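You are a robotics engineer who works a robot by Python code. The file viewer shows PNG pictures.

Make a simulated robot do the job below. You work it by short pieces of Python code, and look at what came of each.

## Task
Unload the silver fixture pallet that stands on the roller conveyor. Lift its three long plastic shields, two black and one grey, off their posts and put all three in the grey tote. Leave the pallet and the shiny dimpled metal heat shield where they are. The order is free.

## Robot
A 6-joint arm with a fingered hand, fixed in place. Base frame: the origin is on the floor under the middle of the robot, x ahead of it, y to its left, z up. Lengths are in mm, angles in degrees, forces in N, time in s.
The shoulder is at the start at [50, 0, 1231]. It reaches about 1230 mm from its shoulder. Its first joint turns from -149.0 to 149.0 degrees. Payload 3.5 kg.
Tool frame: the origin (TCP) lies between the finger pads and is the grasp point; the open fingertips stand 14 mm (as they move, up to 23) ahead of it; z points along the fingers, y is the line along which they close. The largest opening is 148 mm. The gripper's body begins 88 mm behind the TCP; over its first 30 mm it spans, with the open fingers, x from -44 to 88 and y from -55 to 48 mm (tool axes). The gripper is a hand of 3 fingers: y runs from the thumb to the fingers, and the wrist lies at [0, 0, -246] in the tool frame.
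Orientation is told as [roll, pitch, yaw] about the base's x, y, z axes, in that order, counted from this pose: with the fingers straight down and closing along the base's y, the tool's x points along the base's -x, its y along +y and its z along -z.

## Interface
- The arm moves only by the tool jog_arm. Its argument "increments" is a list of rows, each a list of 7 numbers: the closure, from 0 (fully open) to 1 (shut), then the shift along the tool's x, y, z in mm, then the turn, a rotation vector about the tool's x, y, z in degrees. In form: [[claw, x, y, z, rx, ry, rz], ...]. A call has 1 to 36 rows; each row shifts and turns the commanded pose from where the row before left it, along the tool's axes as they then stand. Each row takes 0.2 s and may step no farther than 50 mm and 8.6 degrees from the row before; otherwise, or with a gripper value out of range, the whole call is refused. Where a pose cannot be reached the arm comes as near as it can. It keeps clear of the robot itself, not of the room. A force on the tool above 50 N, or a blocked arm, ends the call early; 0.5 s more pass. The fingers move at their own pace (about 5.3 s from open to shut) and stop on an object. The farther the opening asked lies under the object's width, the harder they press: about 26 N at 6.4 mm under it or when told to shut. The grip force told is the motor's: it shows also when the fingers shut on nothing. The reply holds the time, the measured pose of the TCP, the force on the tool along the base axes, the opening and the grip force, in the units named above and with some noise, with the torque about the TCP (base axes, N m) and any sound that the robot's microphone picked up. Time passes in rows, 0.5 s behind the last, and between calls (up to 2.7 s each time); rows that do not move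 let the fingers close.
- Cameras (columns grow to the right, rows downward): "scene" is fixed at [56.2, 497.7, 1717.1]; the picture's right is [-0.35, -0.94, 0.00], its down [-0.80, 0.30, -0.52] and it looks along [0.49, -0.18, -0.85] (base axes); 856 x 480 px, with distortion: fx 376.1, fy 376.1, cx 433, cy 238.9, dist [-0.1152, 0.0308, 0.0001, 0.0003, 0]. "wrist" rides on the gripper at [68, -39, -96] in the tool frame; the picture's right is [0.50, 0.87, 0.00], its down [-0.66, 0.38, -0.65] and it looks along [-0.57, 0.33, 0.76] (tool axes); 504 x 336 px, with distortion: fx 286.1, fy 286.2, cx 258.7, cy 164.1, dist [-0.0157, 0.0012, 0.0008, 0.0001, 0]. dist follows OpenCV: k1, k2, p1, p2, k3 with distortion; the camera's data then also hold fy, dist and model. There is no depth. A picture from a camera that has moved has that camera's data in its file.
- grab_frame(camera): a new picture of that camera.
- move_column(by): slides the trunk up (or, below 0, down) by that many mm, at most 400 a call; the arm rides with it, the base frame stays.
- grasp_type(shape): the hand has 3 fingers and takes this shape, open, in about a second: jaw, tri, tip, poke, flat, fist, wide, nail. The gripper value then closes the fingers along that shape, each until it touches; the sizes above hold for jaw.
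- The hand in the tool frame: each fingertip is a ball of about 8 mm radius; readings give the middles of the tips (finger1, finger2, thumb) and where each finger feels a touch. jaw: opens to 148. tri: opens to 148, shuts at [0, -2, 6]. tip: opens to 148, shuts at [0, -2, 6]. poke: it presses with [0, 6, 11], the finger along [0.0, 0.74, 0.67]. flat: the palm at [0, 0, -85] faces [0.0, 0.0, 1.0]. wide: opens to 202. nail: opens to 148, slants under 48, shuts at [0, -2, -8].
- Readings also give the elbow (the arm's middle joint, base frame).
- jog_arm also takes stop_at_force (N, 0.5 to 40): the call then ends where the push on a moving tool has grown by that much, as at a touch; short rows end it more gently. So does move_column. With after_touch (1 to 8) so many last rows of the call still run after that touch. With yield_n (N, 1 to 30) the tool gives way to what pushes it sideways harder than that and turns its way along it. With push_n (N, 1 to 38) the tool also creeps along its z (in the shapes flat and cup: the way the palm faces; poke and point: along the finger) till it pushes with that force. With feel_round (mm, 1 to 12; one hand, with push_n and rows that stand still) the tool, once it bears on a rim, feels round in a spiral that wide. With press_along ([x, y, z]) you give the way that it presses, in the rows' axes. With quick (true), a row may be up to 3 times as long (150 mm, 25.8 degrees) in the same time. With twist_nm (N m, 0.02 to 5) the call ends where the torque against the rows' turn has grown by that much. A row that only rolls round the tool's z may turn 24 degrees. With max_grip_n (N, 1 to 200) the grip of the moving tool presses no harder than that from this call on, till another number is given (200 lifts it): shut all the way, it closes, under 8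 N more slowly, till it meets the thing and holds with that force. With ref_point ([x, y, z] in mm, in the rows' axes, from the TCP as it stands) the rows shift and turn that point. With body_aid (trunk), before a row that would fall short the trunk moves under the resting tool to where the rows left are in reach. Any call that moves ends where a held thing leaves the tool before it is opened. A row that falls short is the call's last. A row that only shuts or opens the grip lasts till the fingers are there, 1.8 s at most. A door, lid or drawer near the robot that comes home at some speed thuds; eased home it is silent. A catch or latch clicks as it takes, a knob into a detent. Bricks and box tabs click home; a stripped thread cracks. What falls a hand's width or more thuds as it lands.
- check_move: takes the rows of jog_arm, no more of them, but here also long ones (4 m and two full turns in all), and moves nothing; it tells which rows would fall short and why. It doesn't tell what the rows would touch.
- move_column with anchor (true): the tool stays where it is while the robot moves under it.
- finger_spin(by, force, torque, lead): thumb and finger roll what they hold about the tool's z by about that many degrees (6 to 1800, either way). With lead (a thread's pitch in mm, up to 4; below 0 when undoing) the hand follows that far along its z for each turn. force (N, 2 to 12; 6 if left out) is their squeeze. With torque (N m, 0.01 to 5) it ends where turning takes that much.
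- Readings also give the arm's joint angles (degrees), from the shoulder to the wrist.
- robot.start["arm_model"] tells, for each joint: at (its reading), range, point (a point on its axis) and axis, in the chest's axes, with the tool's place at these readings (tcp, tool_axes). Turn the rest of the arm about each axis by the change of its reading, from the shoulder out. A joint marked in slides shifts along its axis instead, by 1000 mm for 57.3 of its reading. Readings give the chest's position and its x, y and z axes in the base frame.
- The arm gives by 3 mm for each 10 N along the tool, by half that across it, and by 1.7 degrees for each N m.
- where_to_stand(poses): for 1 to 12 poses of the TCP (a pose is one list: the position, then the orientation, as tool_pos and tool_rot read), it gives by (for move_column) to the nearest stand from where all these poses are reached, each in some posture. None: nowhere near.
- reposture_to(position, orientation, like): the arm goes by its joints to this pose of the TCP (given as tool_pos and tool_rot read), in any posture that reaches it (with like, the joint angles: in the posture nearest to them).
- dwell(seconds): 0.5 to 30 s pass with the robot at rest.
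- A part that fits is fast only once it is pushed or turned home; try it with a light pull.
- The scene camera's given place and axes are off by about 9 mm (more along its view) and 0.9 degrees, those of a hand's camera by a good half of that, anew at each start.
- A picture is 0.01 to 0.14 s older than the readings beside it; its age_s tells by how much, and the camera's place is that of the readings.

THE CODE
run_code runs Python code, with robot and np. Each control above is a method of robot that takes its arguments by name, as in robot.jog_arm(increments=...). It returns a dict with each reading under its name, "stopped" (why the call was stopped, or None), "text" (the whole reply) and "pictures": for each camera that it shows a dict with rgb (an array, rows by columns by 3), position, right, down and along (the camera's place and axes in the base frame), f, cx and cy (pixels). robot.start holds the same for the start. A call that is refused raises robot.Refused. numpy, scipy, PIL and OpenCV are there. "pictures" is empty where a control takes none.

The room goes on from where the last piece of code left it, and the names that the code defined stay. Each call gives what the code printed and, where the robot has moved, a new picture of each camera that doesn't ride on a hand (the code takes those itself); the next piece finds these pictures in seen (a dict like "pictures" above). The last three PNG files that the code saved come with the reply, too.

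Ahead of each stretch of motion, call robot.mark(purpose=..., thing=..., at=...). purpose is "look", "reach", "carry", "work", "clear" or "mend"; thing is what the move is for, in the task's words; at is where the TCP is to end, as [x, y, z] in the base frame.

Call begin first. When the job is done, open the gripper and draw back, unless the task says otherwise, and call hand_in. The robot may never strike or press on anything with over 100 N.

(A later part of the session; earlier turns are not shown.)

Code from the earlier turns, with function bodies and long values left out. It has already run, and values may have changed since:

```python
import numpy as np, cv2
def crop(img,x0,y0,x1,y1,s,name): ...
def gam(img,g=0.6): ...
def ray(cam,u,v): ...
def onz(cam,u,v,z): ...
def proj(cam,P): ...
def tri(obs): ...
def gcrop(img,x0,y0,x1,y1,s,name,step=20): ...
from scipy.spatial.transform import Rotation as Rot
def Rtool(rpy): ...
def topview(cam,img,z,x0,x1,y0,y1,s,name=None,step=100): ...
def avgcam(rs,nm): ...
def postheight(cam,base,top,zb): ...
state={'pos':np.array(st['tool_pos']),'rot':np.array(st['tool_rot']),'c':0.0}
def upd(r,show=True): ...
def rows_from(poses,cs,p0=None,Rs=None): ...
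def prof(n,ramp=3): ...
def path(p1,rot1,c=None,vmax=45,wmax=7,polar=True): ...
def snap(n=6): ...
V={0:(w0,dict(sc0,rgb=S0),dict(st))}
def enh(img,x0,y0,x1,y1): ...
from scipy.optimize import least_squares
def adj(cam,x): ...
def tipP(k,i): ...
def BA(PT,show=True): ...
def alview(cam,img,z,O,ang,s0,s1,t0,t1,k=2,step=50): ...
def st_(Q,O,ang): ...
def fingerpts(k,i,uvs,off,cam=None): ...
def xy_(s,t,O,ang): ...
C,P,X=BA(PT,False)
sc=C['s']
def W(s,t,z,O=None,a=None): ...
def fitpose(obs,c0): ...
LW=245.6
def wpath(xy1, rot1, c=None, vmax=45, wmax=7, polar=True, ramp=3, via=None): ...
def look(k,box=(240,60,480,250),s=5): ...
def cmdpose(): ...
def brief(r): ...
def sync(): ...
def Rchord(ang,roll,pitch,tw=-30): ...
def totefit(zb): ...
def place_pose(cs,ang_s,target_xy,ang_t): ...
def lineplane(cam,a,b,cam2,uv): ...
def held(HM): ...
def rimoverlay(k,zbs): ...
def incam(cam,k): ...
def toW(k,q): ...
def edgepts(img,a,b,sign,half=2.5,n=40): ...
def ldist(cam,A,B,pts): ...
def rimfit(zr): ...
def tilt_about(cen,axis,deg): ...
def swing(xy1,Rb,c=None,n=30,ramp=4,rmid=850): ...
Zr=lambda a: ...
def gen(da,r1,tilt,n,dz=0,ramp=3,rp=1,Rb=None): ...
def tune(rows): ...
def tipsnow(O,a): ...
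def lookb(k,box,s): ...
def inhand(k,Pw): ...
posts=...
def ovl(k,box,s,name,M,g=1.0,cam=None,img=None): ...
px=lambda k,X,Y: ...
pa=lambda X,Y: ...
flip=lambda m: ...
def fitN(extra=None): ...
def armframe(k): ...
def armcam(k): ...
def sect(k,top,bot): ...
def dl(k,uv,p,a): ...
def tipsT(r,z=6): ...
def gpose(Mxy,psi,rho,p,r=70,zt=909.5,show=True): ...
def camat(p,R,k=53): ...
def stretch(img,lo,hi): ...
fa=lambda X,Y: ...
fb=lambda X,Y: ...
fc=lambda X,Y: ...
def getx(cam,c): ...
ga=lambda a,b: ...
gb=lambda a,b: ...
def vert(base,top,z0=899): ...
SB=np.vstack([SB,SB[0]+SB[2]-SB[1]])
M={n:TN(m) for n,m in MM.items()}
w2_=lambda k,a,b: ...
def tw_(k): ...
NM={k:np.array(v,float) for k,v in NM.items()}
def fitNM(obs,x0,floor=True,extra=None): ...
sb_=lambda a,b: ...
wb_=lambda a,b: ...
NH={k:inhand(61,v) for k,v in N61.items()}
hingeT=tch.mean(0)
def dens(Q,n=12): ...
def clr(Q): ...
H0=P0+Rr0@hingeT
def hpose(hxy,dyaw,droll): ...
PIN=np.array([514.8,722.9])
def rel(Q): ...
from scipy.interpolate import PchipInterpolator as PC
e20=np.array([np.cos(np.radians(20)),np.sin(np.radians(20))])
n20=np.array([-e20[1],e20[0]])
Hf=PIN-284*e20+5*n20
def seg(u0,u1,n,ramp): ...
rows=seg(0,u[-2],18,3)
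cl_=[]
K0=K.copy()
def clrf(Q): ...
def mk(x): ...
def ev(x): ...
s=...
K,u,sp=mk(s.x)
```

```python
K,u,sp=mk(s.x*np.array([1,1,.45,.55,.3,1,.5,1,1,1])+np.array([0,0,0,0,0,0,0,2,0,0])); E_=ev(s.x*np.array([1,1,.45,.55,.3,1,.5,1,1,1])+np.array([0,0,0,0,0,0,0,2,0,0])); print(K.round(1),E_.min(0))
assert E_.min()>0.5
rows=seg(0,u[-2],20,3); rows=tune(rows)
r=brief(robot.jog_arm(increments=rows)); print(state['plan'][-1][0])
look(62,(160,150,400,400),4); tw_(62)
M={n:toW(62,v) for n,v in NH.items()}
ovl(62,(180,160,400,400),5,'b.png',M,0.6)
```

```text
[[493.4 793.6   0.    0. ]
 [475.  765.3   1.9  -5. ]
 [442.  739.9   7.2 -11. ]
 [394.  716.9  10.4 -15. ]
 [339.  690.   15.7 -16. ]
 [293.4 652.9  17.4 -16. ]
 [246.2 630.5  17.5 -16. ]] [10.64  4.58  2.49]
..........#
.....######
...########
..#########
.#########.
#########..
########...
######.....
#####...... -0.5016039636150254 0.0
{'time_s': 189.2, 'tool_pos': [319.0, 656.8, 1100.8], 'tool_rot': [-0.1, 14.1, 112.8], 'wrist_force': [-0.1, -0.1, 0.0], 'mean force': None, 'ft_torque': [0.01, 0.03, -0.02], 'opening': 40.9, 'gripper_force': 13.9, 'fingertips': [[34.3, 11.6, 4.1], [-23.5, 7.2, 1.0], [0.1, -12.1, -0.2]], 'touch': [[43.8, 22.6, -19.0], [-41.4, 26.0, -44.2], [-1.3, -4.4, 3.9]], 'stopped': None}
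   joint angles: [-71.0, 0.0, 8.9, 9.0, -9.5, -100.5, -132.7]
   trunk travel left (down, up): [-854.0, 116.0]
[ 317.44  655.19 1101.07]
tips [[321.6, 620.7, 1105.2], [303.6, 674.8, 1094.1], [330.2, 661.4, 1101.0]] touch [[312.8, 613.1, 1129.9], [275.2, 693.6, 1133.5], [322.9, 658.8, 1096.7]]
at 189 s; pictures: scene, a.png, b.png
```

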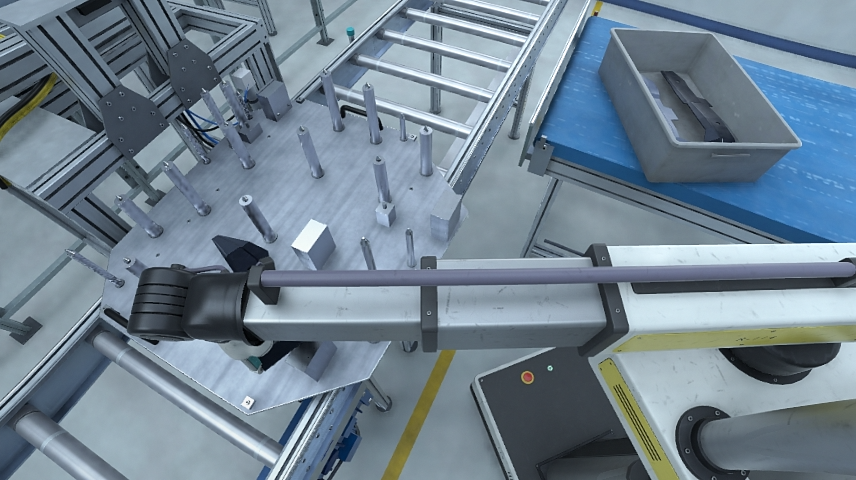

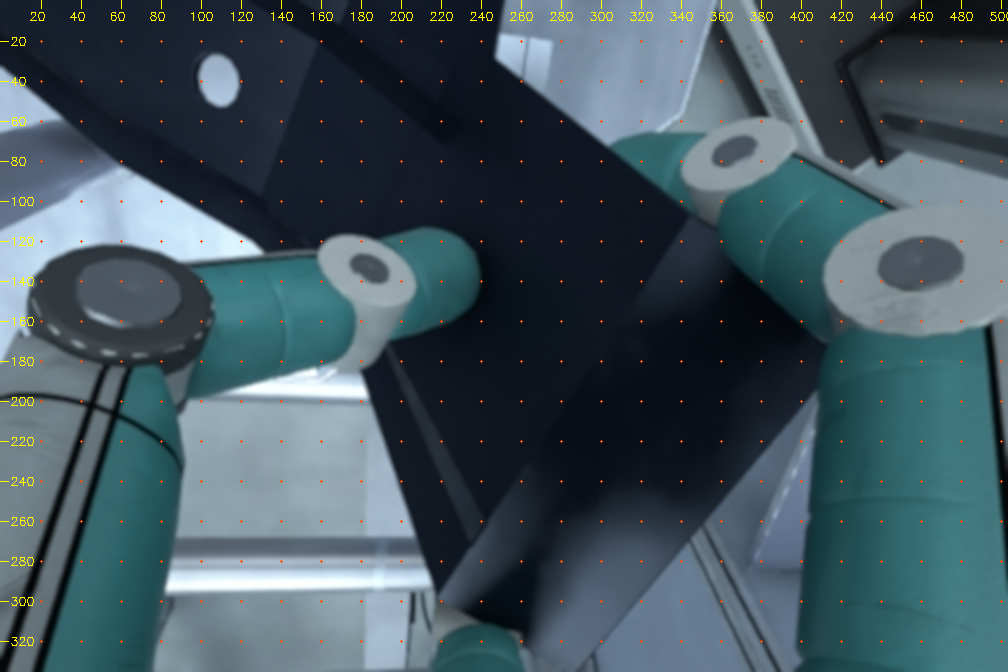

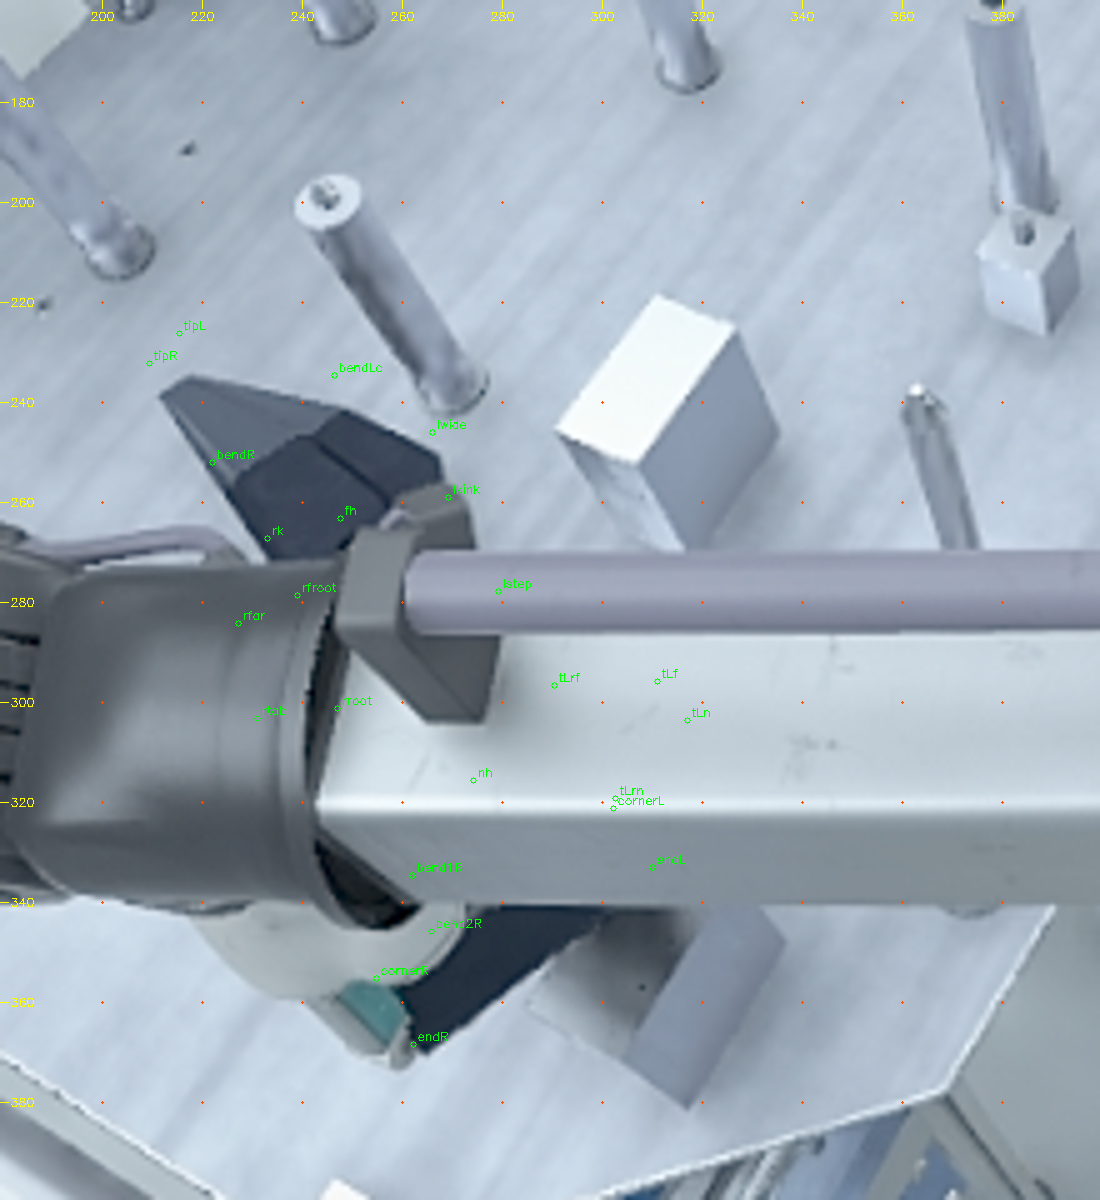

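```python
s5=lambda a,b:(180+a/5-.5,160+b/5-.5)
o=[('nh',C[62],wb_(218,80),2),('cornerR',C[62],wb_(436,598),3),('cornerL',C[62],wb_(692,216),4),('tipR',sc,s5(160,396),1),('tipL',sc,s5(191,376),1),('bendLc',sc,s5(345,409),1),('bendR',sc,s5(220,487),1),('lwide',sc,s5(440,456),1),('endR',sc,s5(425,1055),1)]
N62=fitNM(o,[305,657,1126,-5,26,20])
eu=lambda p:np.array([(p[:2]-PIN)@e20,(p[:2]-PIN)@n20,p[2]])
for k,v in N62.items(): print(k,v.round(),eu(v).round())
print(rel(N62))
WB=np.array([onz(sc,*gb(*p),995) for p in((167,691),(284,748),(145,977),(22,908))])
print([eu(p).round().tolist() for p in WB],[eu(p).round().tolist() for p in SB])
```

```text
[ 305.1  659.3 1125.5   -5.7   26.5   22.8] [ 0.9  0.5 -0.4 -0.9  0.7 -0.  -0.1  0.3 -0.7 -1.8 -0.5 -1.   0.8  1.2
 -0.   0.1 -1.7 -0.7 -0.1]
yaw,pitch,roll [23.2 27.  -0.2]
endR [ 261.  688. 1136.] [-250.   54. 1136.]
cornerR [ 288.  700. 1126.] [-221.   56. 1126.]
bend2R [ 325.  703. 1054.] [-185.   47. 1054.]
bend1R [ 358.  715. 1029.] [-150.   47. 1029.]
rroot [461. 754. 976.] [-40.  48. 976.]
rtab [462. 785. 984.] [-28.  76. 984.]
rfar [531. 805. 946.] [ 44.  71. 946.]
rfroot [548. 783. 929.] [ 52.  46. 929.]
rk [592. 800. 913.] [ 99.  47. 913.]
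bendR [651. 829. 902.] [165.  53. 902.]
tipR [704. 849. 924.] [221.  54. 924.]
tipL [710. 830. 934.] [220.  34. 934.]
bendLc [681. 764. 906.] [170. -19. 906.]
lwide [625. 715. 916.] [101. -45. 916.]
lkink [577. 708. 930.] [ 54. -35. 930.]
lstep [499. 682. 968.] [-28. -33. 968.]
tLrf [ 427.  656. 1009.] [-105.  -33. 1009.]
tLf [ 404.  611. 1038.] [-143.  -67. 1038.]
tLn [ 375.  600. 1057.] [-173.  -68. 1057.]
tLrn [ 353.  631. 1057.] [-183.  -31. 1057.]
cornerL [ 322.  619. 1125.] [-217.  -32. 1125.]
endL [ 295.  608. 1136.] [-246.  -33. 1136.]
nh [ 390.  689. 1025.] [-129.   11. 1025.]
fh [584. 761. 927.] [ 78.  12. 927.]
(np.float64(20.3), 142, np.float64(11.3))
[[-164.0, -30.0, 995.0], [-206.0, -51.0, 995.0], [-241.0, 23.0, 995.0], [-197.0, 43.0, 995.0]] [[36.0, -34.0, 931.0], [1.0, -48.0, 931.0], [-38.0, 34.0, 931.0], [-4.0, 49.0, 931.0]]
at 189 s; pictures: none, as the robot has not moved
```

```python
sync(); Rn=Rtool(state['rot']); Hn=state['pos']+Rn@hingeT
R2=Rot.from_rotvec(np.radians(-5)*np.r_[n20,0]).as_matrix()@Rn
p2=np.r_[Hn[:2]-46*e20-8*n20,0]-R2@hingeT
rows=wpath(p2[:2],R2,vmax=8,ramp=1,polar=False); print(len(rows))
r=brief(robot.jog_arm(increments=rows,stop_at_force=5))
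if not r['stopped']:
    r=brief(robot.move_column(by=-56,stop_at_force=3))
look(63,(160,150,400,400),4); tw_(63)
ovl(63,(180,160,400,400),5,'b.png',{},0.6)
```

```text
7
{'time_s': 191.7, 'tool_pos': [280.2, 633.3, 1101.2], 'tool_rot': [-5.0, 14.5, 111.8], 'wrist_force': [0.7, -0.6, -1.1], 'mean force': None, 'ft_torque': [0.02, 0.08, 0.01], 'opening': 40.7, 'gripper_force': 13.8, 'fingertips': [[33.4, 10.4, 4.2], [-22.9, 7.5, 1.9], [-0.1, -10.9, -0.6]], 'touch': [[42.7, 22.2, -20.3], [-41.9, 24.7, -44.1], None], 'stopped': 'stopped in row 7: the held thing left the tool; the commanded pose is now the measured one'}
   joint angles: [-74.6, 0.0, 7.6, 7.7, -12.8, -98.4, -128.7]
   trunk travel left (down, up): [-854.0, 116.0]
   stopped in row 7: the held thing left the tool; the commanded pose is now the measured one
tips [[283.4, 598.4, 1104.6], [265.4, 650.6, 1093.0], [290.1, 637.8, 1102.7]] touch [[271.7, 590.3, 1129.6], [234.8, 670.1, 1131.2], None]
at 193 s; pictures: scene, a.png, b.png
```

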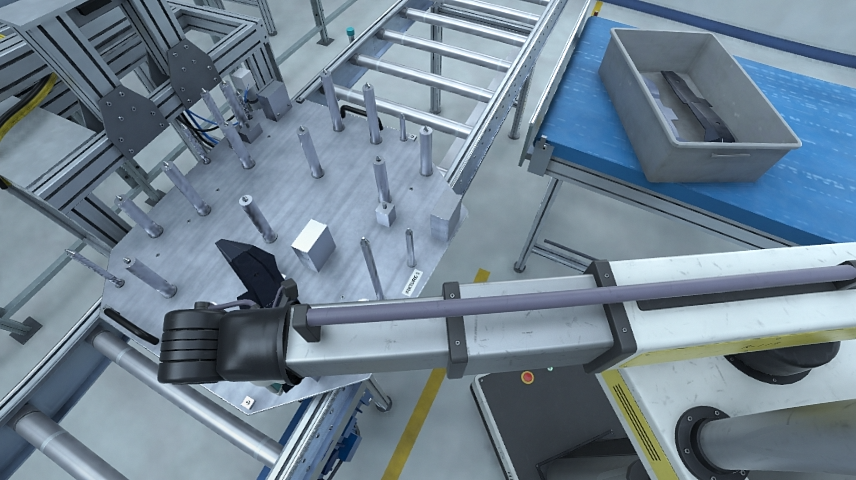

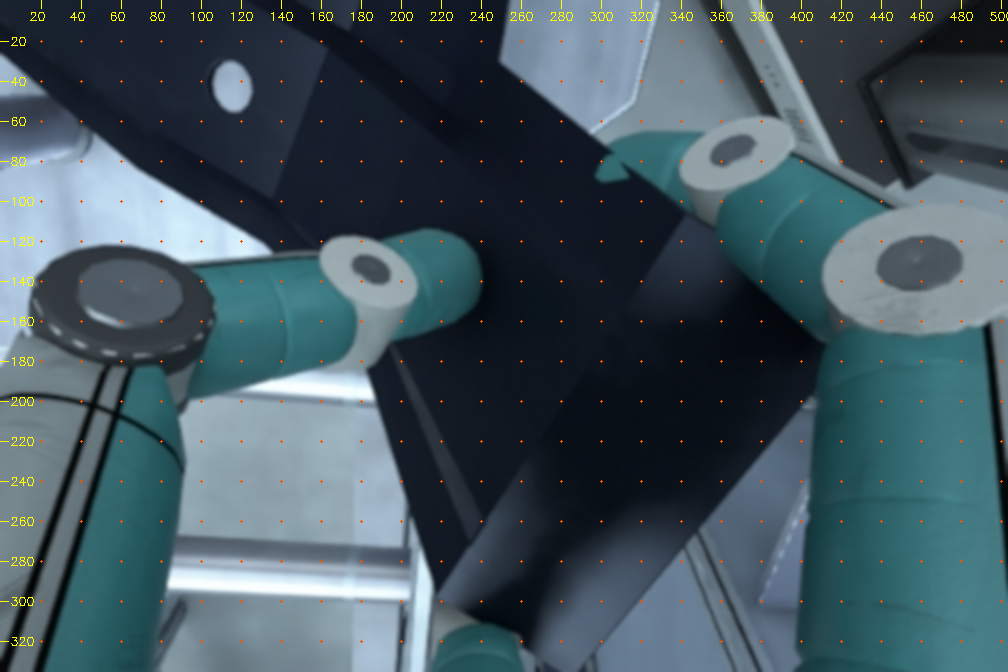

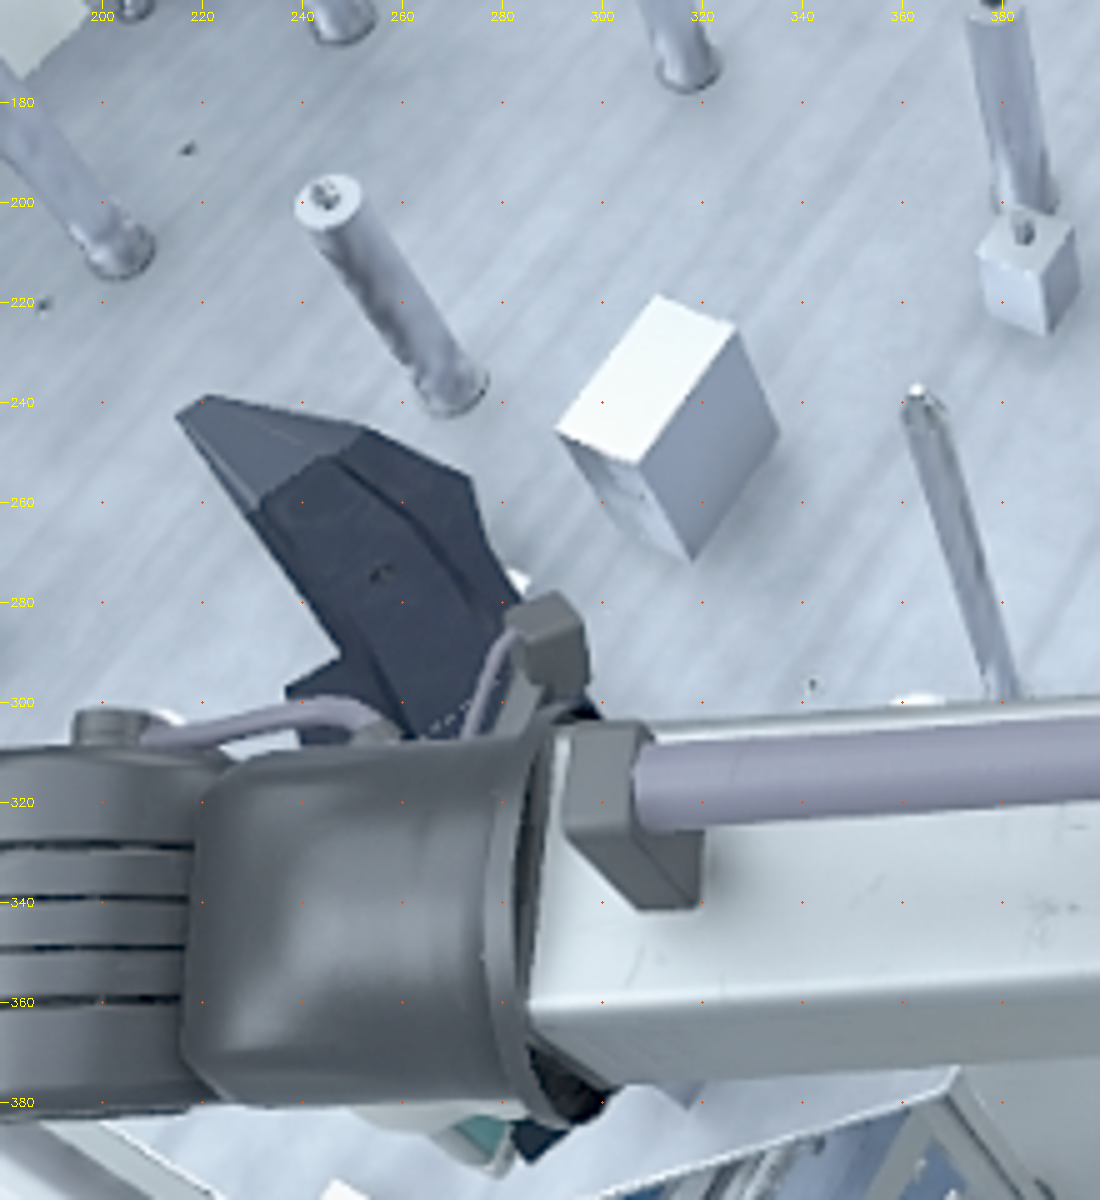

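```python
o=[('nh',C[63],wb_(232,86),2),('cornerR',C[63],wb_(438,598),3),('cornerL',C[63],wb_(686,216),4),('tipR',sc,s5(176,415),1),('tipL',sc,s5(209,394),1),('bendLc',sc,s5(368,427),1),('bendR',sc,s5(244,516),1),('lwide',sc,s5(471,478),1),('endR',sc,s5(528,1166),1),('fh',sc,s5(383,576),1),('rfroot',sc,s5(338,658),1),('rfar',sc,s5(284,689),1)]
hg=np.mean([toW(63,np.array(t)) for t in V[63][2]['touch'][:2]],0)
N63=fitNM(o,[264,635,1126,-5,23,20],floor=False,extra=lambda T:[(T((NM['cornerL']+NM['cornerR'])*.31+(NM['endL']+NM['endR'])*.19)[2]-hg[2]-1.5)/1.5])
for k,v in N63.items(): print(k,v.round(),eu(v).round())
print(rel(N63))
```

```text
[ 265.5  633.4 1126.9   -6.1   23.7   23.8] [ 0.4  1.2 -0.7  0.1  1.  -0.1 -0.3  0.8 -1.2 -1.3 -0.5 -0.8  0.2  0.4
  0.1  0.3 -0.5 -2.1  0.1 -0.4  1.3 -0.2  0.6  0.3 -1. ]
yaw,pitch,roll [23.9 24.2 -1.1]
endR [ 221.  661. 1136.] [-298.   43. 1136.]
cornerR [ 248.  674. 1127.] [-267.   45. 1127.]
bend2R [ 288.  678. 1056.] [-228.   36. 1056.]
bend1R [ 322.  691. 1033.] [-192.   36. 1033.]
rroot [427. 732. 986.] [-80.  39. 986.]
rtab [427. 763. 994.] [-69.  67. 994.]
rfar [498. 784. 960.] [  5.  64. 960.]
rfroot [515. 763. 943.] [ 14.  38. 943.]
rk [560. 781. 930.] [ 62.  40. 930.]
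bendR [619. 812. 922.] [128.  48. 922.]
tipR [670. 832. 946.] [184.  50. 946.]
tipL [676. 813. 956.] [182.  29. 956.]
bendLc [650. 746. 927.] [135. -24. 927.]
lwide [594. 697. 934.] [ 66. -51. 934.]
lkink [546. 689. 945.] [ 18. -43. 945.]
lstep [467. 661. 979.] [-66. -42. 979.]
tLrf [ 394.  633. 1017.] [-145.  -43. 1017.]
tLf [ 369.  588. 1044.] [-183.  -77. 1044.]
tLn [ 340.  576. 1062.] [-214.  -79. 1062.]
tLrn [ 318.  606. 1061.] [-225.  -42. 1061.]
cornerL [ 283.  593. 1127.] [-262.  -43. 1127.]
endL [ 256.  582. 1136.] [-292.  -44. 1136.]
nh [ 355.  665. 1030.] [-170.    1. 1030.]
fh [552. 741. 943.] [ 41.   5. 943.]
(np.float64(21.1), 184, np.float64(3.8))
at 193 s; pictures: none, as the robot has not moved
```

```python
r=brief(robot.move_column(by=-56,stop_at_force=3.5))
look(64,(160,150,400,400),4); tw_(64)
ovl(64,(180,160,400,400),5,'b.png',{},0.6)
```

```text
{'time_s': 198.4, 'tool_pos': [279.5, 633.3, 1062.4], 'tool_rot': [-6.0, 14.5, 111.5], 'wrist_force': [0.7, -0.7, 0.7], 'mean force': None, 'ft_torque': [0.09, -0.17, 0.01], 'opening': 41.9, 'gripper_force': 14.3, 'fingertips': [[33.4, 10.4, 4.2], [-22.9, 8.1, 2.3], [-0.5, -13.2, 0.5]], 'touch': [[42.8, 21.7, -19.3], [-41.8, 25.1, -42.8], [-1.1, -8.1, 4.4]], 'stopped': 'the force on the tool changed by as much as was asked; the commanded pose is now the measured one'}
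   joint angles: [-74.9, 0.0, 7.5, 7.6, -13.6, -97.9, -128.2]
   trunk travel left (down, up): [-815.0, 155.0]
   stopped: the force on the tool changed by as much as was asked; the commanded pose is now the measured one
tips [[282.6, 598.4, 1065.7], [264.4, 650.3, 1053.6], [291.5, 638.8, 1063.1]] touch [[271.2, 590.0, 1089.5], [233.6, 669.5, 1090.6], [287.4, 636.6, 1058.7]]
at 198 s; pictures: scene, a.png, b.png
```

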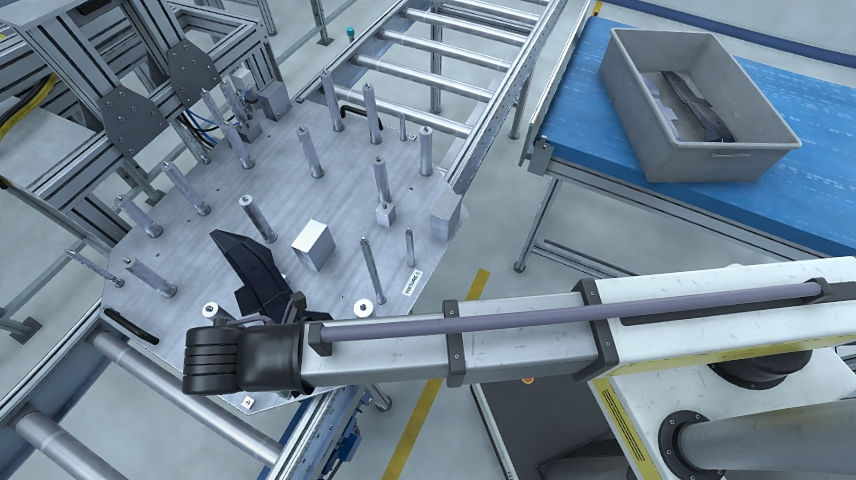

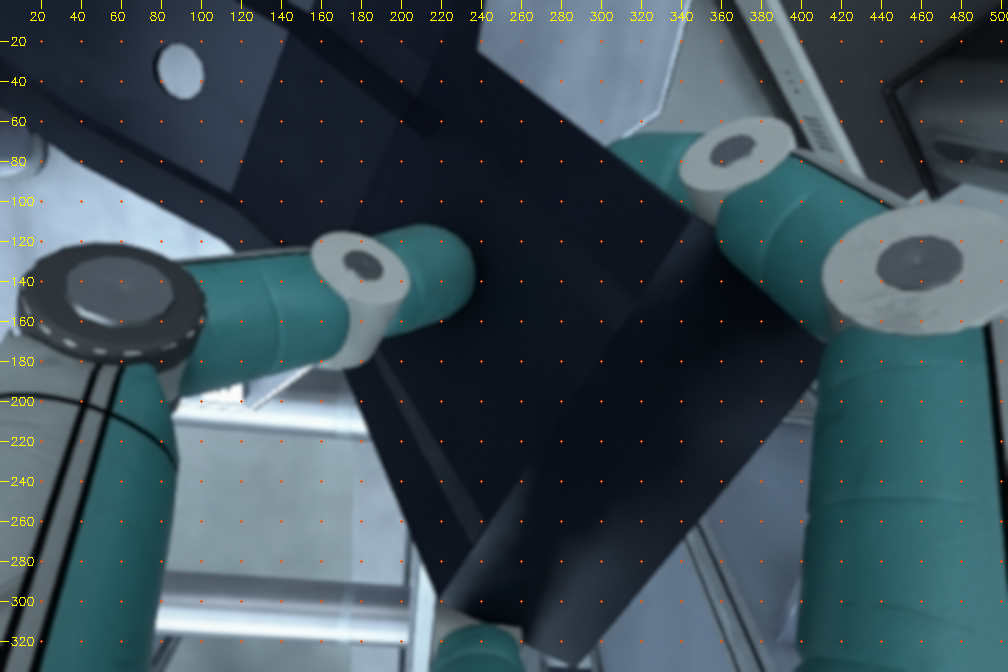

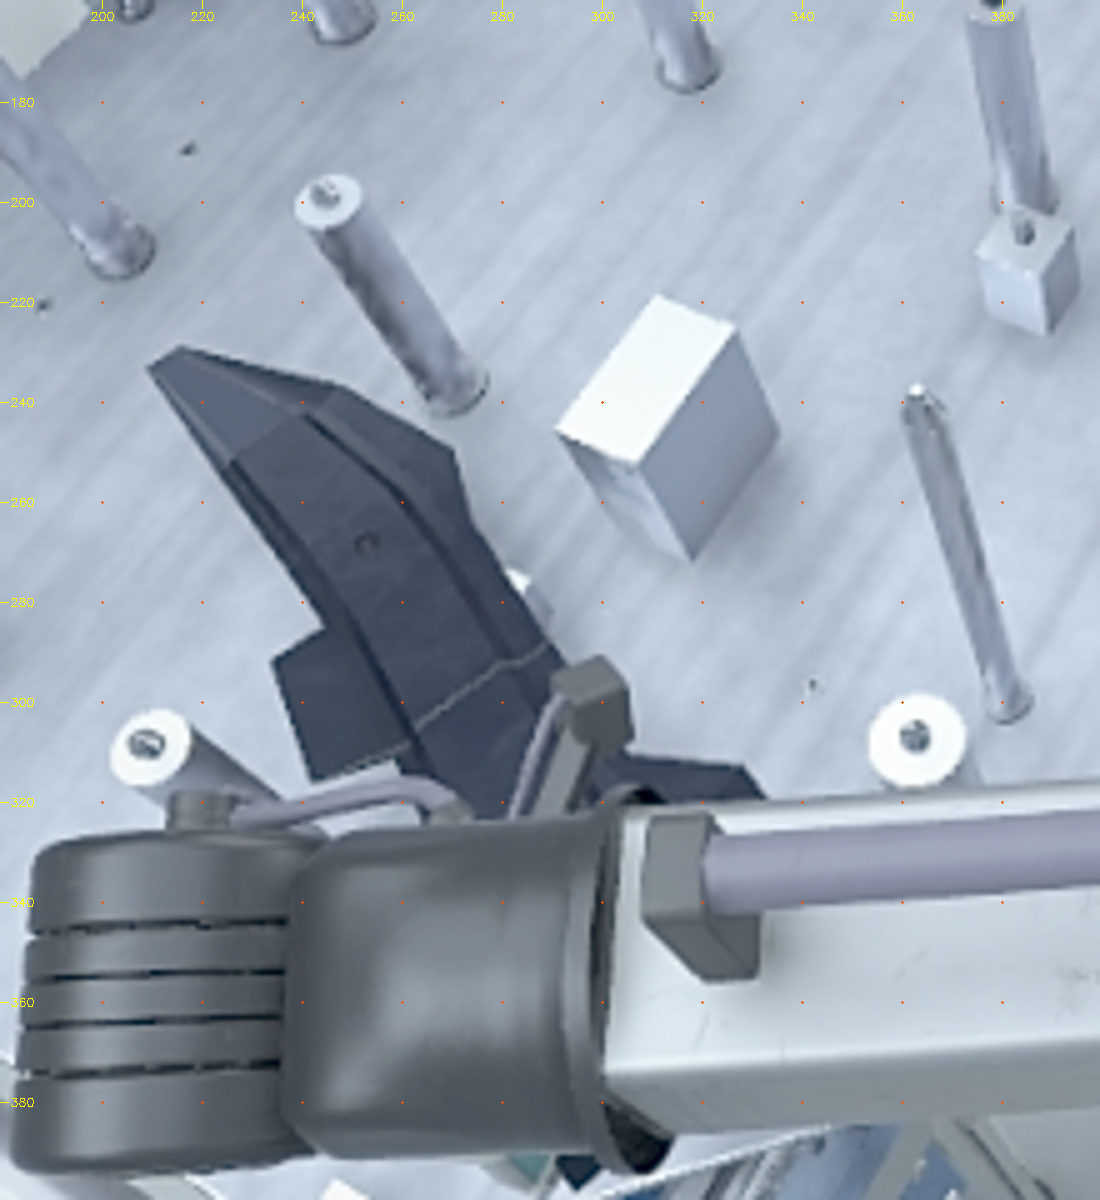

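```python
def fit_k(k,o,x0):
    hg=np.mean([toW(k,np.array(t)) for t in V[k][2]['touch'][:2]],0)
    return fitNM(o,x0,floor=False,extra=lambda T:[(T((NM['cornerL']+NM['cornerR'])*.31+(NM['endL']+NM['endR'])*.19)[2]-hg[2]-1.5)/1.5])
o=[('nh',C[64],wb_(181,71),2),('cornerR',C[64],wb_(440,598),3),('cornerL',C[64],wb_(696,216),4),('tipR',sc,s5(148,369),1),('tipL',sc,s5(181,345),1),('bendLc',sc,s5(338,384),1),('bendR',sc,s5(219,471),1),('lwide',sc,s5(454,450),1),('endR',sc,s5(578,1192),1),('fh',sc,s5(367,544),1),('rfroot',sc,s5(324,628),1),('rfar',sc,s5(271,663),1),('rtab',sc,s5(314,784),1),('tLf',sc,s5(743,766),1),('tLrf',sc,s5(628,751),1)]
N64=fit_k(64,o,[264,635,1088,-5,16,20])
for k,v in N64.items(): print(k,v.round(),eu(v).round())
print(rel(N64))
```

```text
[ 264.6  633.3 1086.6   -3.7   16.6   23.3] [ 0.8  0.8 -0.3  0.3  1.  -0.2 -0.3  0.4 -0.7 -0.7  0.6 -0.3 -0.1  0.6
 -0.3 -0.2 -1.1 -1.6 -0.2  0.1  0.7 -0.1  0.5 -0.   0.1 -1.2 -0.5 -1.1
 -0.2  0.5 -2. ]
yaw,pitch,roll [23.5 16.9 -0.3]
endR [ 219.  661. 1092.] [-299.   43. 1092.]
cornerR [ 248.  674. 1087.] [-268.   45. 1087.]
bend2R [ 295.  682. 1022.] [-220.   37. 1022.]
bend1R [ 332.  696. 1003.] [-182.   37. 1003.]
rroot [441. 738. 971.] [-64.  39. 971.]
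rtab [441. 768. 981.] [-54.  68. 981.]
rfar [515. 791. 956.] [ 23.  63. 956.]
rfroot [534. 770. 940.] [ 35.  38. 940.]
rk [580. 789. 933.] [ 84.  39. 933.]
bendR [640. 818. 933.] [151.  47. 933.]
tipR [689. 837. 965.] [203.  47. 965.]
tipL [693. 817. 974.] [200.  27. 974.]
bendLc [670. 752. 938.] [156. -25. 938.]
lwide [613. 704. 936.] [ 86. -52. 936.]
lkink [564. 695. 941.] [ 37. -43. 941.]
lstep [481. 667. 964.] [-50. -41. 964.]
tLrf [404. 638. 992.] [-133.  -42.  992.]
tLf [ 377.  591. 1012.] [-175.  -77. 1012.]
tLn [ 346.  579. 1027.] [-208.  -78. 1027.]
tLrn [ 324.  610. 1025.] [-218.  -41. 1025.]
cornerL [ 282.  593. 1086.] [-264.  -43. 1086.]
endL [ 253.  581. 1092.] [-294.  -43. 1092.]
nh [ 364.  670. 1003.] [-160.    1. 1003.]
fh [570. 748. 942.] [ 61.   4. 942.]
(np.float64(20.8), 165, np.float64(3.6))
at 198 s; pictures: none, as the robot has not moved
```

```python
robot.mark(purpose='mend',thing='narrow black plastic shield',at=[278.,639.,1127.])
state['c']=0.386
r=brief(robot.jog_arm(increments=[[0.386,0,0,0,0,0,0]]))
look(65,(160,150,400,400),4); tw_(65); print([eu(toW(65,np.array(t))).round() for t in r['fingertips']])
ovl(65,(180,160,400,400),5,'b.png',N64,0.6)
```

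```text
{'time_s': 200.9, 'tool_pos': [279.4, 633.4, 1062.1], 'tool_rot': [-5.6, 14.4, 111.6], 'wrist_force': [-0.5, -0.1, -0.8], 'mean force': [0.07, 0.08, -0.17], 'ft_torque': [0.01, -0.01, -0.04], 'opening': 127.8, 'gripper_force': 0.0, 'fingertips': [[63.8, 37.5, 5.7], [-60.3, 34.3, 5.8], [0.4, -69.7, 5.9]], 'touch': None, 'stopped': None}
   joint angles: [-74.8, 0.0, 7.6, 7.6, -13.3, -98.1, -128.4]
   trunk travel left (down, up): [-815.0, 155.0]
tips [[268.8, 560.3, 1068.9], [227.5, 673.2, 1038.3], [344.5, 659.0, 1063.1]] touch []
[array([-287.,  -69., 1069.]), array([-287.,   52., 1038.]), array([-182.,   -2., 1063.])]
at 201 s; pictures: scene, a.png, b.png
```

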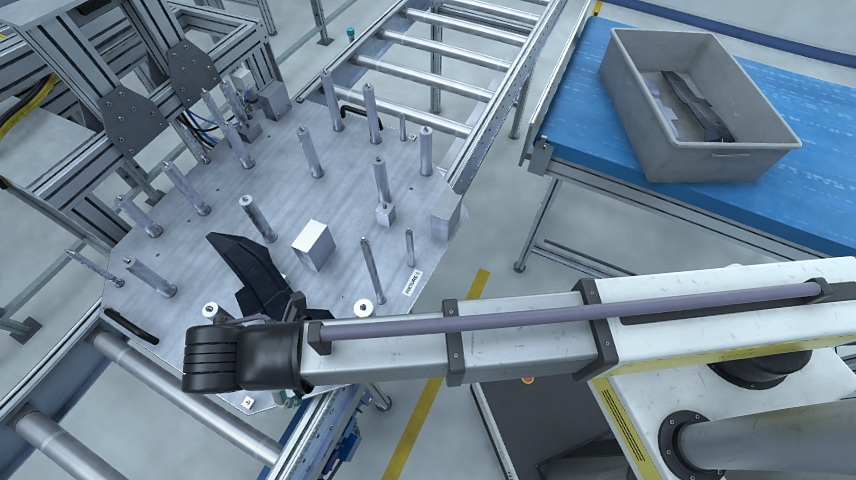

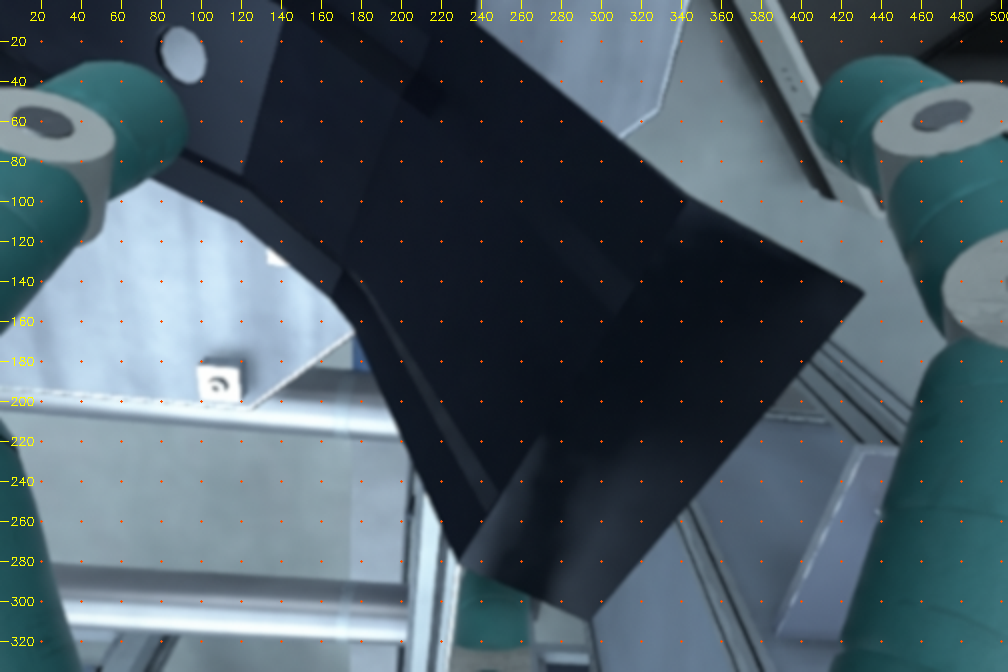

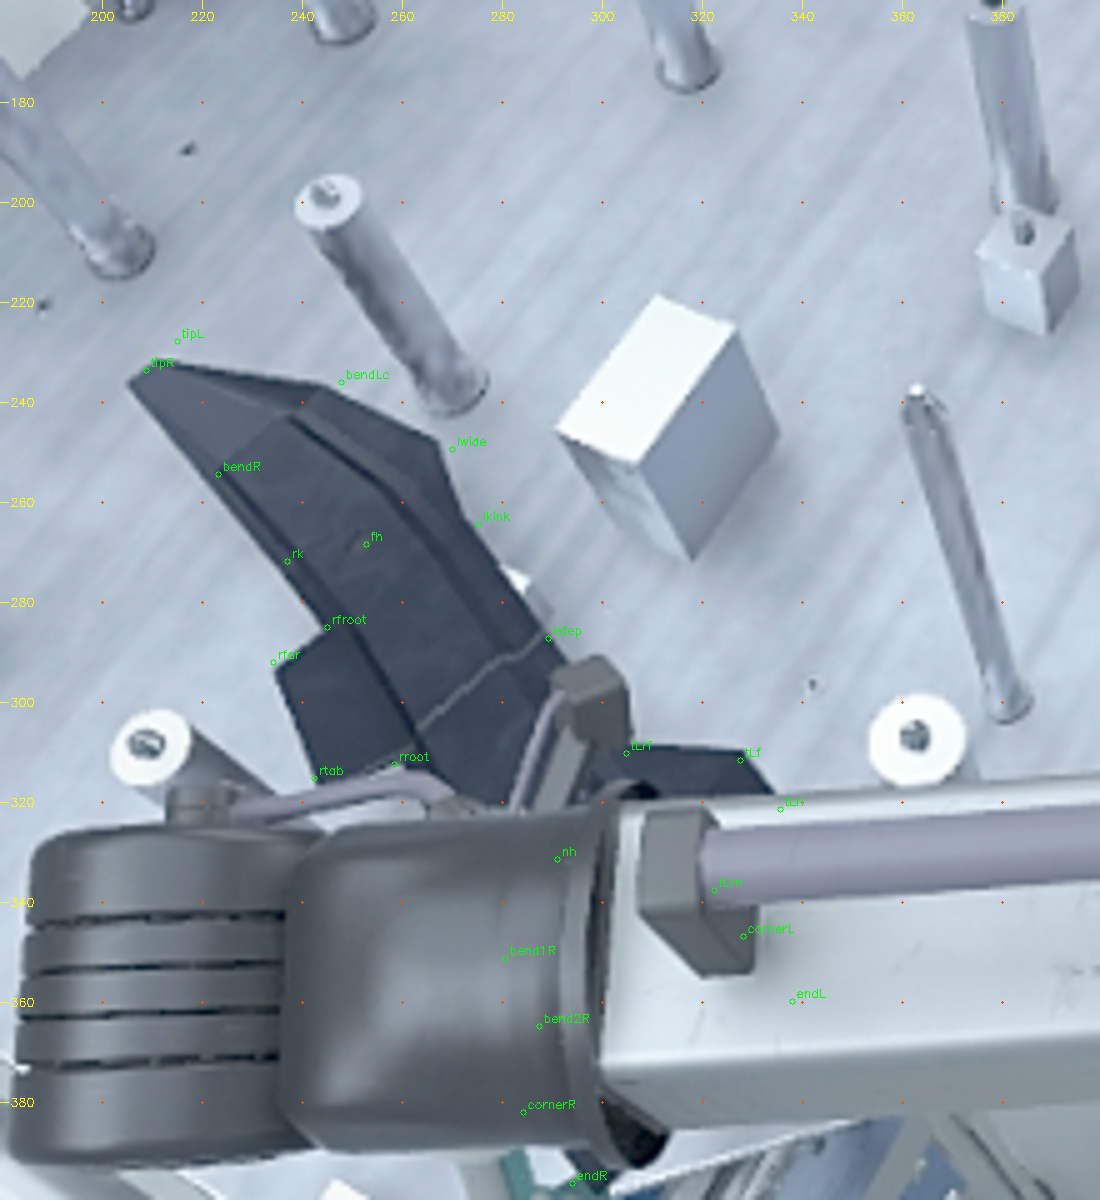

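```python
o65=[('nh',C[65],wb_(183,55),2),('cornerR',C[65],wb_(457,562),2),('cornerL',C[65],wb_(692,197),2),('endL',C[65],wb_(866,292),2),('endR',C[65],wb_(591,622),2),('bend2R',C[65],wb_(331,298),4),('tipR',sc,s5(126,383),1),('tipL',sc,s5(157,359),1),('bendLc',sc,s5(320,385),1),('bendR',sc,s5(208,483),1),('lwide',sc,s5(438,440),1),('fh',sc,s5(359,545),1),('rfroot',sc,s5(323,634),1),('rfar',sc,s5(272,672),1),('rtab',sc,s5(318,789),1.5),('tLf',sc,s5(741,752),1),('tLrf',sc,s5(628,743),1.5)]
N65=fitNM(o65,[264,635,1084,-9,16,20],floor=False)
for k,v in N65.items(): print(k,v.round(),eu(v).round())
print(rel(N65))
```

```text
[ 265.7  631.7 1081.3   -7.6   15.2   25.3] [ 0.8  1.3 -0.6 -0.1  1.  -1.1  0.   0.7 -1.2 -0.3  0.5 -0.   0.   0.5
 -0.5 -0.9  0.3 -0.3 -0.3  0.1 -0.2  0.8 -0.4  0.2  0.4 -0.4  0.2 -0.1
  0.3 -0.4 -0.7 -1.  -0.3  0.2]
yaw,pitch,roll [24.9 16.3 -4.1]
endR [ 219.  658. 1084.] [-300.   40. 1084.]
cornerR [ 247.  672. 1079.] [-269.   43. 1079.]
bend2R [ 297.  679. 1015.] [-220.   33. 1015.]
bend1R [333. 693. 997.] [-181.   34.  997.]
rroot [442. 738. 966.] [-63.  39. 966.]
rtab [440. 769. 975.] [-55.  69. 975.]
rfar [514. 793. 951.] [ 23.  66. 951.]
rfroot [534. 773. 937.] [ 36.  40. 937.]
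rk [580. 793. 931.] [ 85.  44. 931.]
bendR [639. 825. 931.] [151.  54. 931.]
tipR [685. 847. 964.] [203.  59. 964.]
tipL [690. 828. 974.] [200.  39. 974.]
bendLc [670. 761. 941.] [159. -17. 941.]
lwide [616. 710. 939.] [ 91. -47. 939.]
lkink [567. 700. 943.] [ 41. -40. 943.]
lstep [485. 669. 965.] [-46. -41. 965.]
tLrf [408. 638. 991.] [-129.  -44.  991.]
tLf [ 382.  591. 1014.] [-170.  -79. 1014.]
tLn [ 351.  578. 1027.] [-203.  -80. 1027.]
tLrn [ 328.  607. 1023.] [-215.  -45. 1023.]
cornerL [ 285.  592. 1084.] [-261.  -44. 1084.]
endL [ 256.  580. 1089.] [-292.  -46. 1089.]
nh [367. 668. 999.] [-158.   -1.  999.]
fh [571. 752. 942.] [ 63.   8. 942.]
(np.float64(22.3), 163, np.float64(5.6))
at 201 s; pictures: none, as the robot has not moved
```

```python
Rg2=Rchord(19,-4.8,26); cc=np.array([21.,-12.,-15.])
cW=np.r_[PIN+63*e20+0*n20,940.]; pg2=cW-Rg2@cc; w=pg2-LW*Rg2[:,2]
print(pg2,w,np.degrees(np.arctan2(w[1],w[0]-50)),[eu(pg2+Rg2@t).round().tolist() for t in tipsT(64)],eu(pg2+Rg2@np.array([68,-39,-96])))
robot.mark(purpose='mend',thing='narrow black plastic shield',at=[float(v) for v in pg2])
r=brief(robot.move_column(by=72))
sync(); rows=wpath(pg2[:2],Rg2,c=0.446,vmax=40,wmax=8.3,ramp=2,polar=False); zmin=min((q+tipsT(70)@R.T)[:,2].min() for q,R in state['plan']); print(len(rows),zmin); assert zmin>1105
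rows=tune(rows)
r=brief(robot.jog_arm(increments=rows)); state['c']=0.446
look(66,(160,150,400,400),4)
ovl(66,(180,160,400,400),5,'b.png',N65,0.6); ovl(66,(0,0,504,336),2,'a.png',N65,0.7,C[66],V[66][0]['rgb'])
```

```text
[600.89 753.34 937.14] [ 493.07  735.75 1157.11] 58.943334134495146 [[66.0, 53.0, 913.0], [151.0, 0.0, 960.0], [64.0, -57.0, 922.0]] [-21.14   5.69 988.86]
{'time_s': 202.3, 'tool_pos': [281.1, 632.1, 1134.5], 'tool_rot': [-5.7, 14.4, 111.6], 'wrist_force': [0.5, 0.6, -0.5], 'mean force': None, 'ft_torque': [0.0, -0.01, -0.02], 'opening': 125.6, 'gripper_force': 0.1, 'fingertips': [[61.5, 34.8, 6.2], [-60.3, 34.3, 5.8], [0.4, -69.7, 5.9]], 'touch': None, 'stopped': None}
   joint angles: [-74.8, 0.0, 7.6, 7.7, -13.3, -98.1, -128.4]
   trunk travel left (down, up): [-887.0, 83.0]
18 1110.58283874504
..#########
..#########
###########
##########.
#########..
########...
#######....
#####......
###........ -0.620095008169983 -0.5
{'time_s': 206.4, 'tool_pos': [600.8, 754.6, 1152.3], 'tool_rot': [9.1, -24.5, -11.8], 'wrist_force': [-1.0, 0.0, 0.1], 'mean force': None, 'ft_torque': [0.04, 0.0, -0.02], 'opening': 113.7, 'gripper_force': 0.0, 'fingertips': [[56.6, 33.5, 6.2], [-55.7, 32.4, 6.6], [-0.4, -63.6, 5.8]], 'touch': None, 'stopped': None}
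   joint angles: [-58.9, 0.0, 12.0, 12.1, -20.4, -73.4, -18.3]
   trunk travel left (down, up): [-887.0, 83.0]
at 206 s; pictures: scene, b.png, a.png
```

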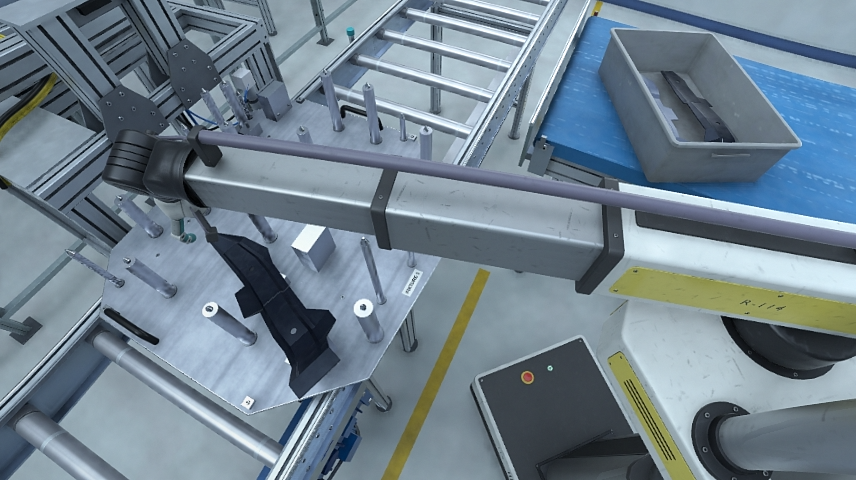

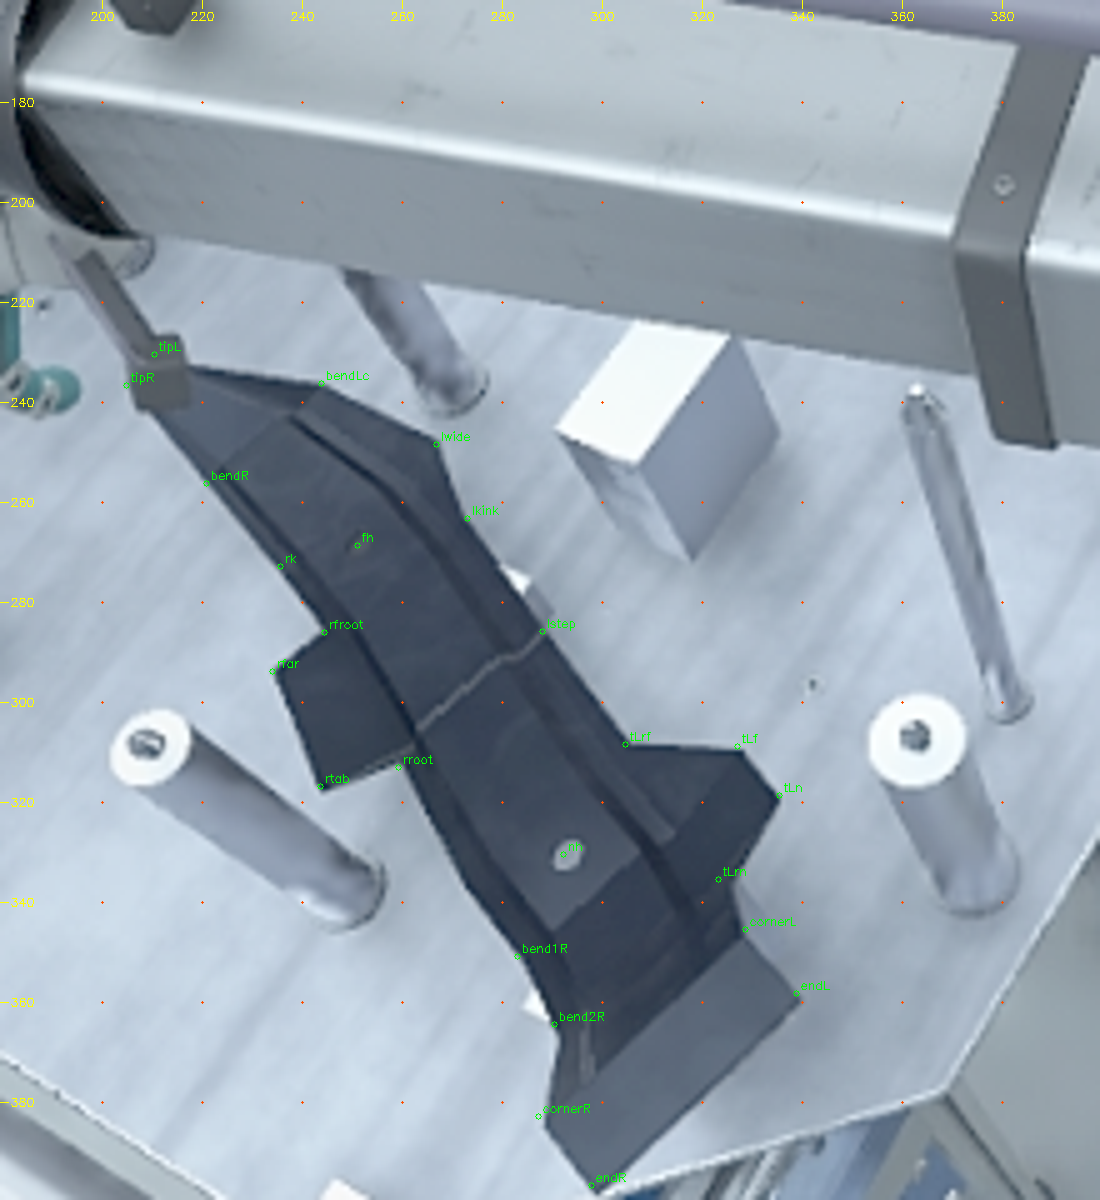

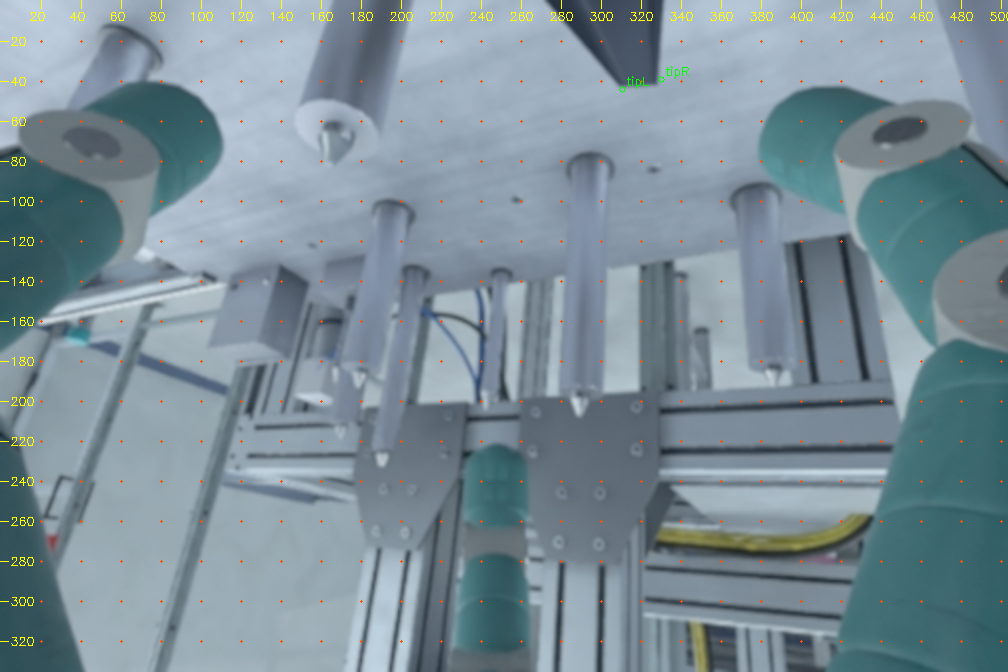

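```python
r=brief(robot.move_column(by=-174))
look(67,(160,150,400,400),4)
M=dict(N65)
for i,t in enumerate(r['fingertips']): q=toW(67,np.array(t)); M[f'f{i}']=np.r_[q[:2],938]; print(eu(q).round(1))
ovl(67,(180,160,400,400),5,'b.png',{},0.6); ovl(67,(0,0,504,336),2,'a.png',M,0.6,C[67],V[67][0]['rgb'])
```

```text
{'time_s': 208.8, 'tool_pos': [600.3, 754.0, 976.8], 'tool_rot': [9.2, -24.7, -11.7], 'wrist_force': [0.3, -0.2, -0.2], 'mean force': None, 'ft_torque': [-0.04, 0.01, -0.02], 'opening': 113.7, 'gripper_force': 0.1, 'fingertips': [[56.6, 33.5, 6.2], [-55.7, 32.4, 6.6], [-0.4, -63.6, 5.8]], 'touch': None, 'stopped': None}
   joint angles: [-58.9, 0.0, 12.0, 12.1, -20.5, -73.3, -18.3]
   trunk travel left (down, up): [-713.0, 257.0]
[ 65.4  55.8 952.5]
[151.9   1.2 998.9]
[ 64.4 -56.3 962.5]
at 209 s; pictures: scene, b.png, a.png
```

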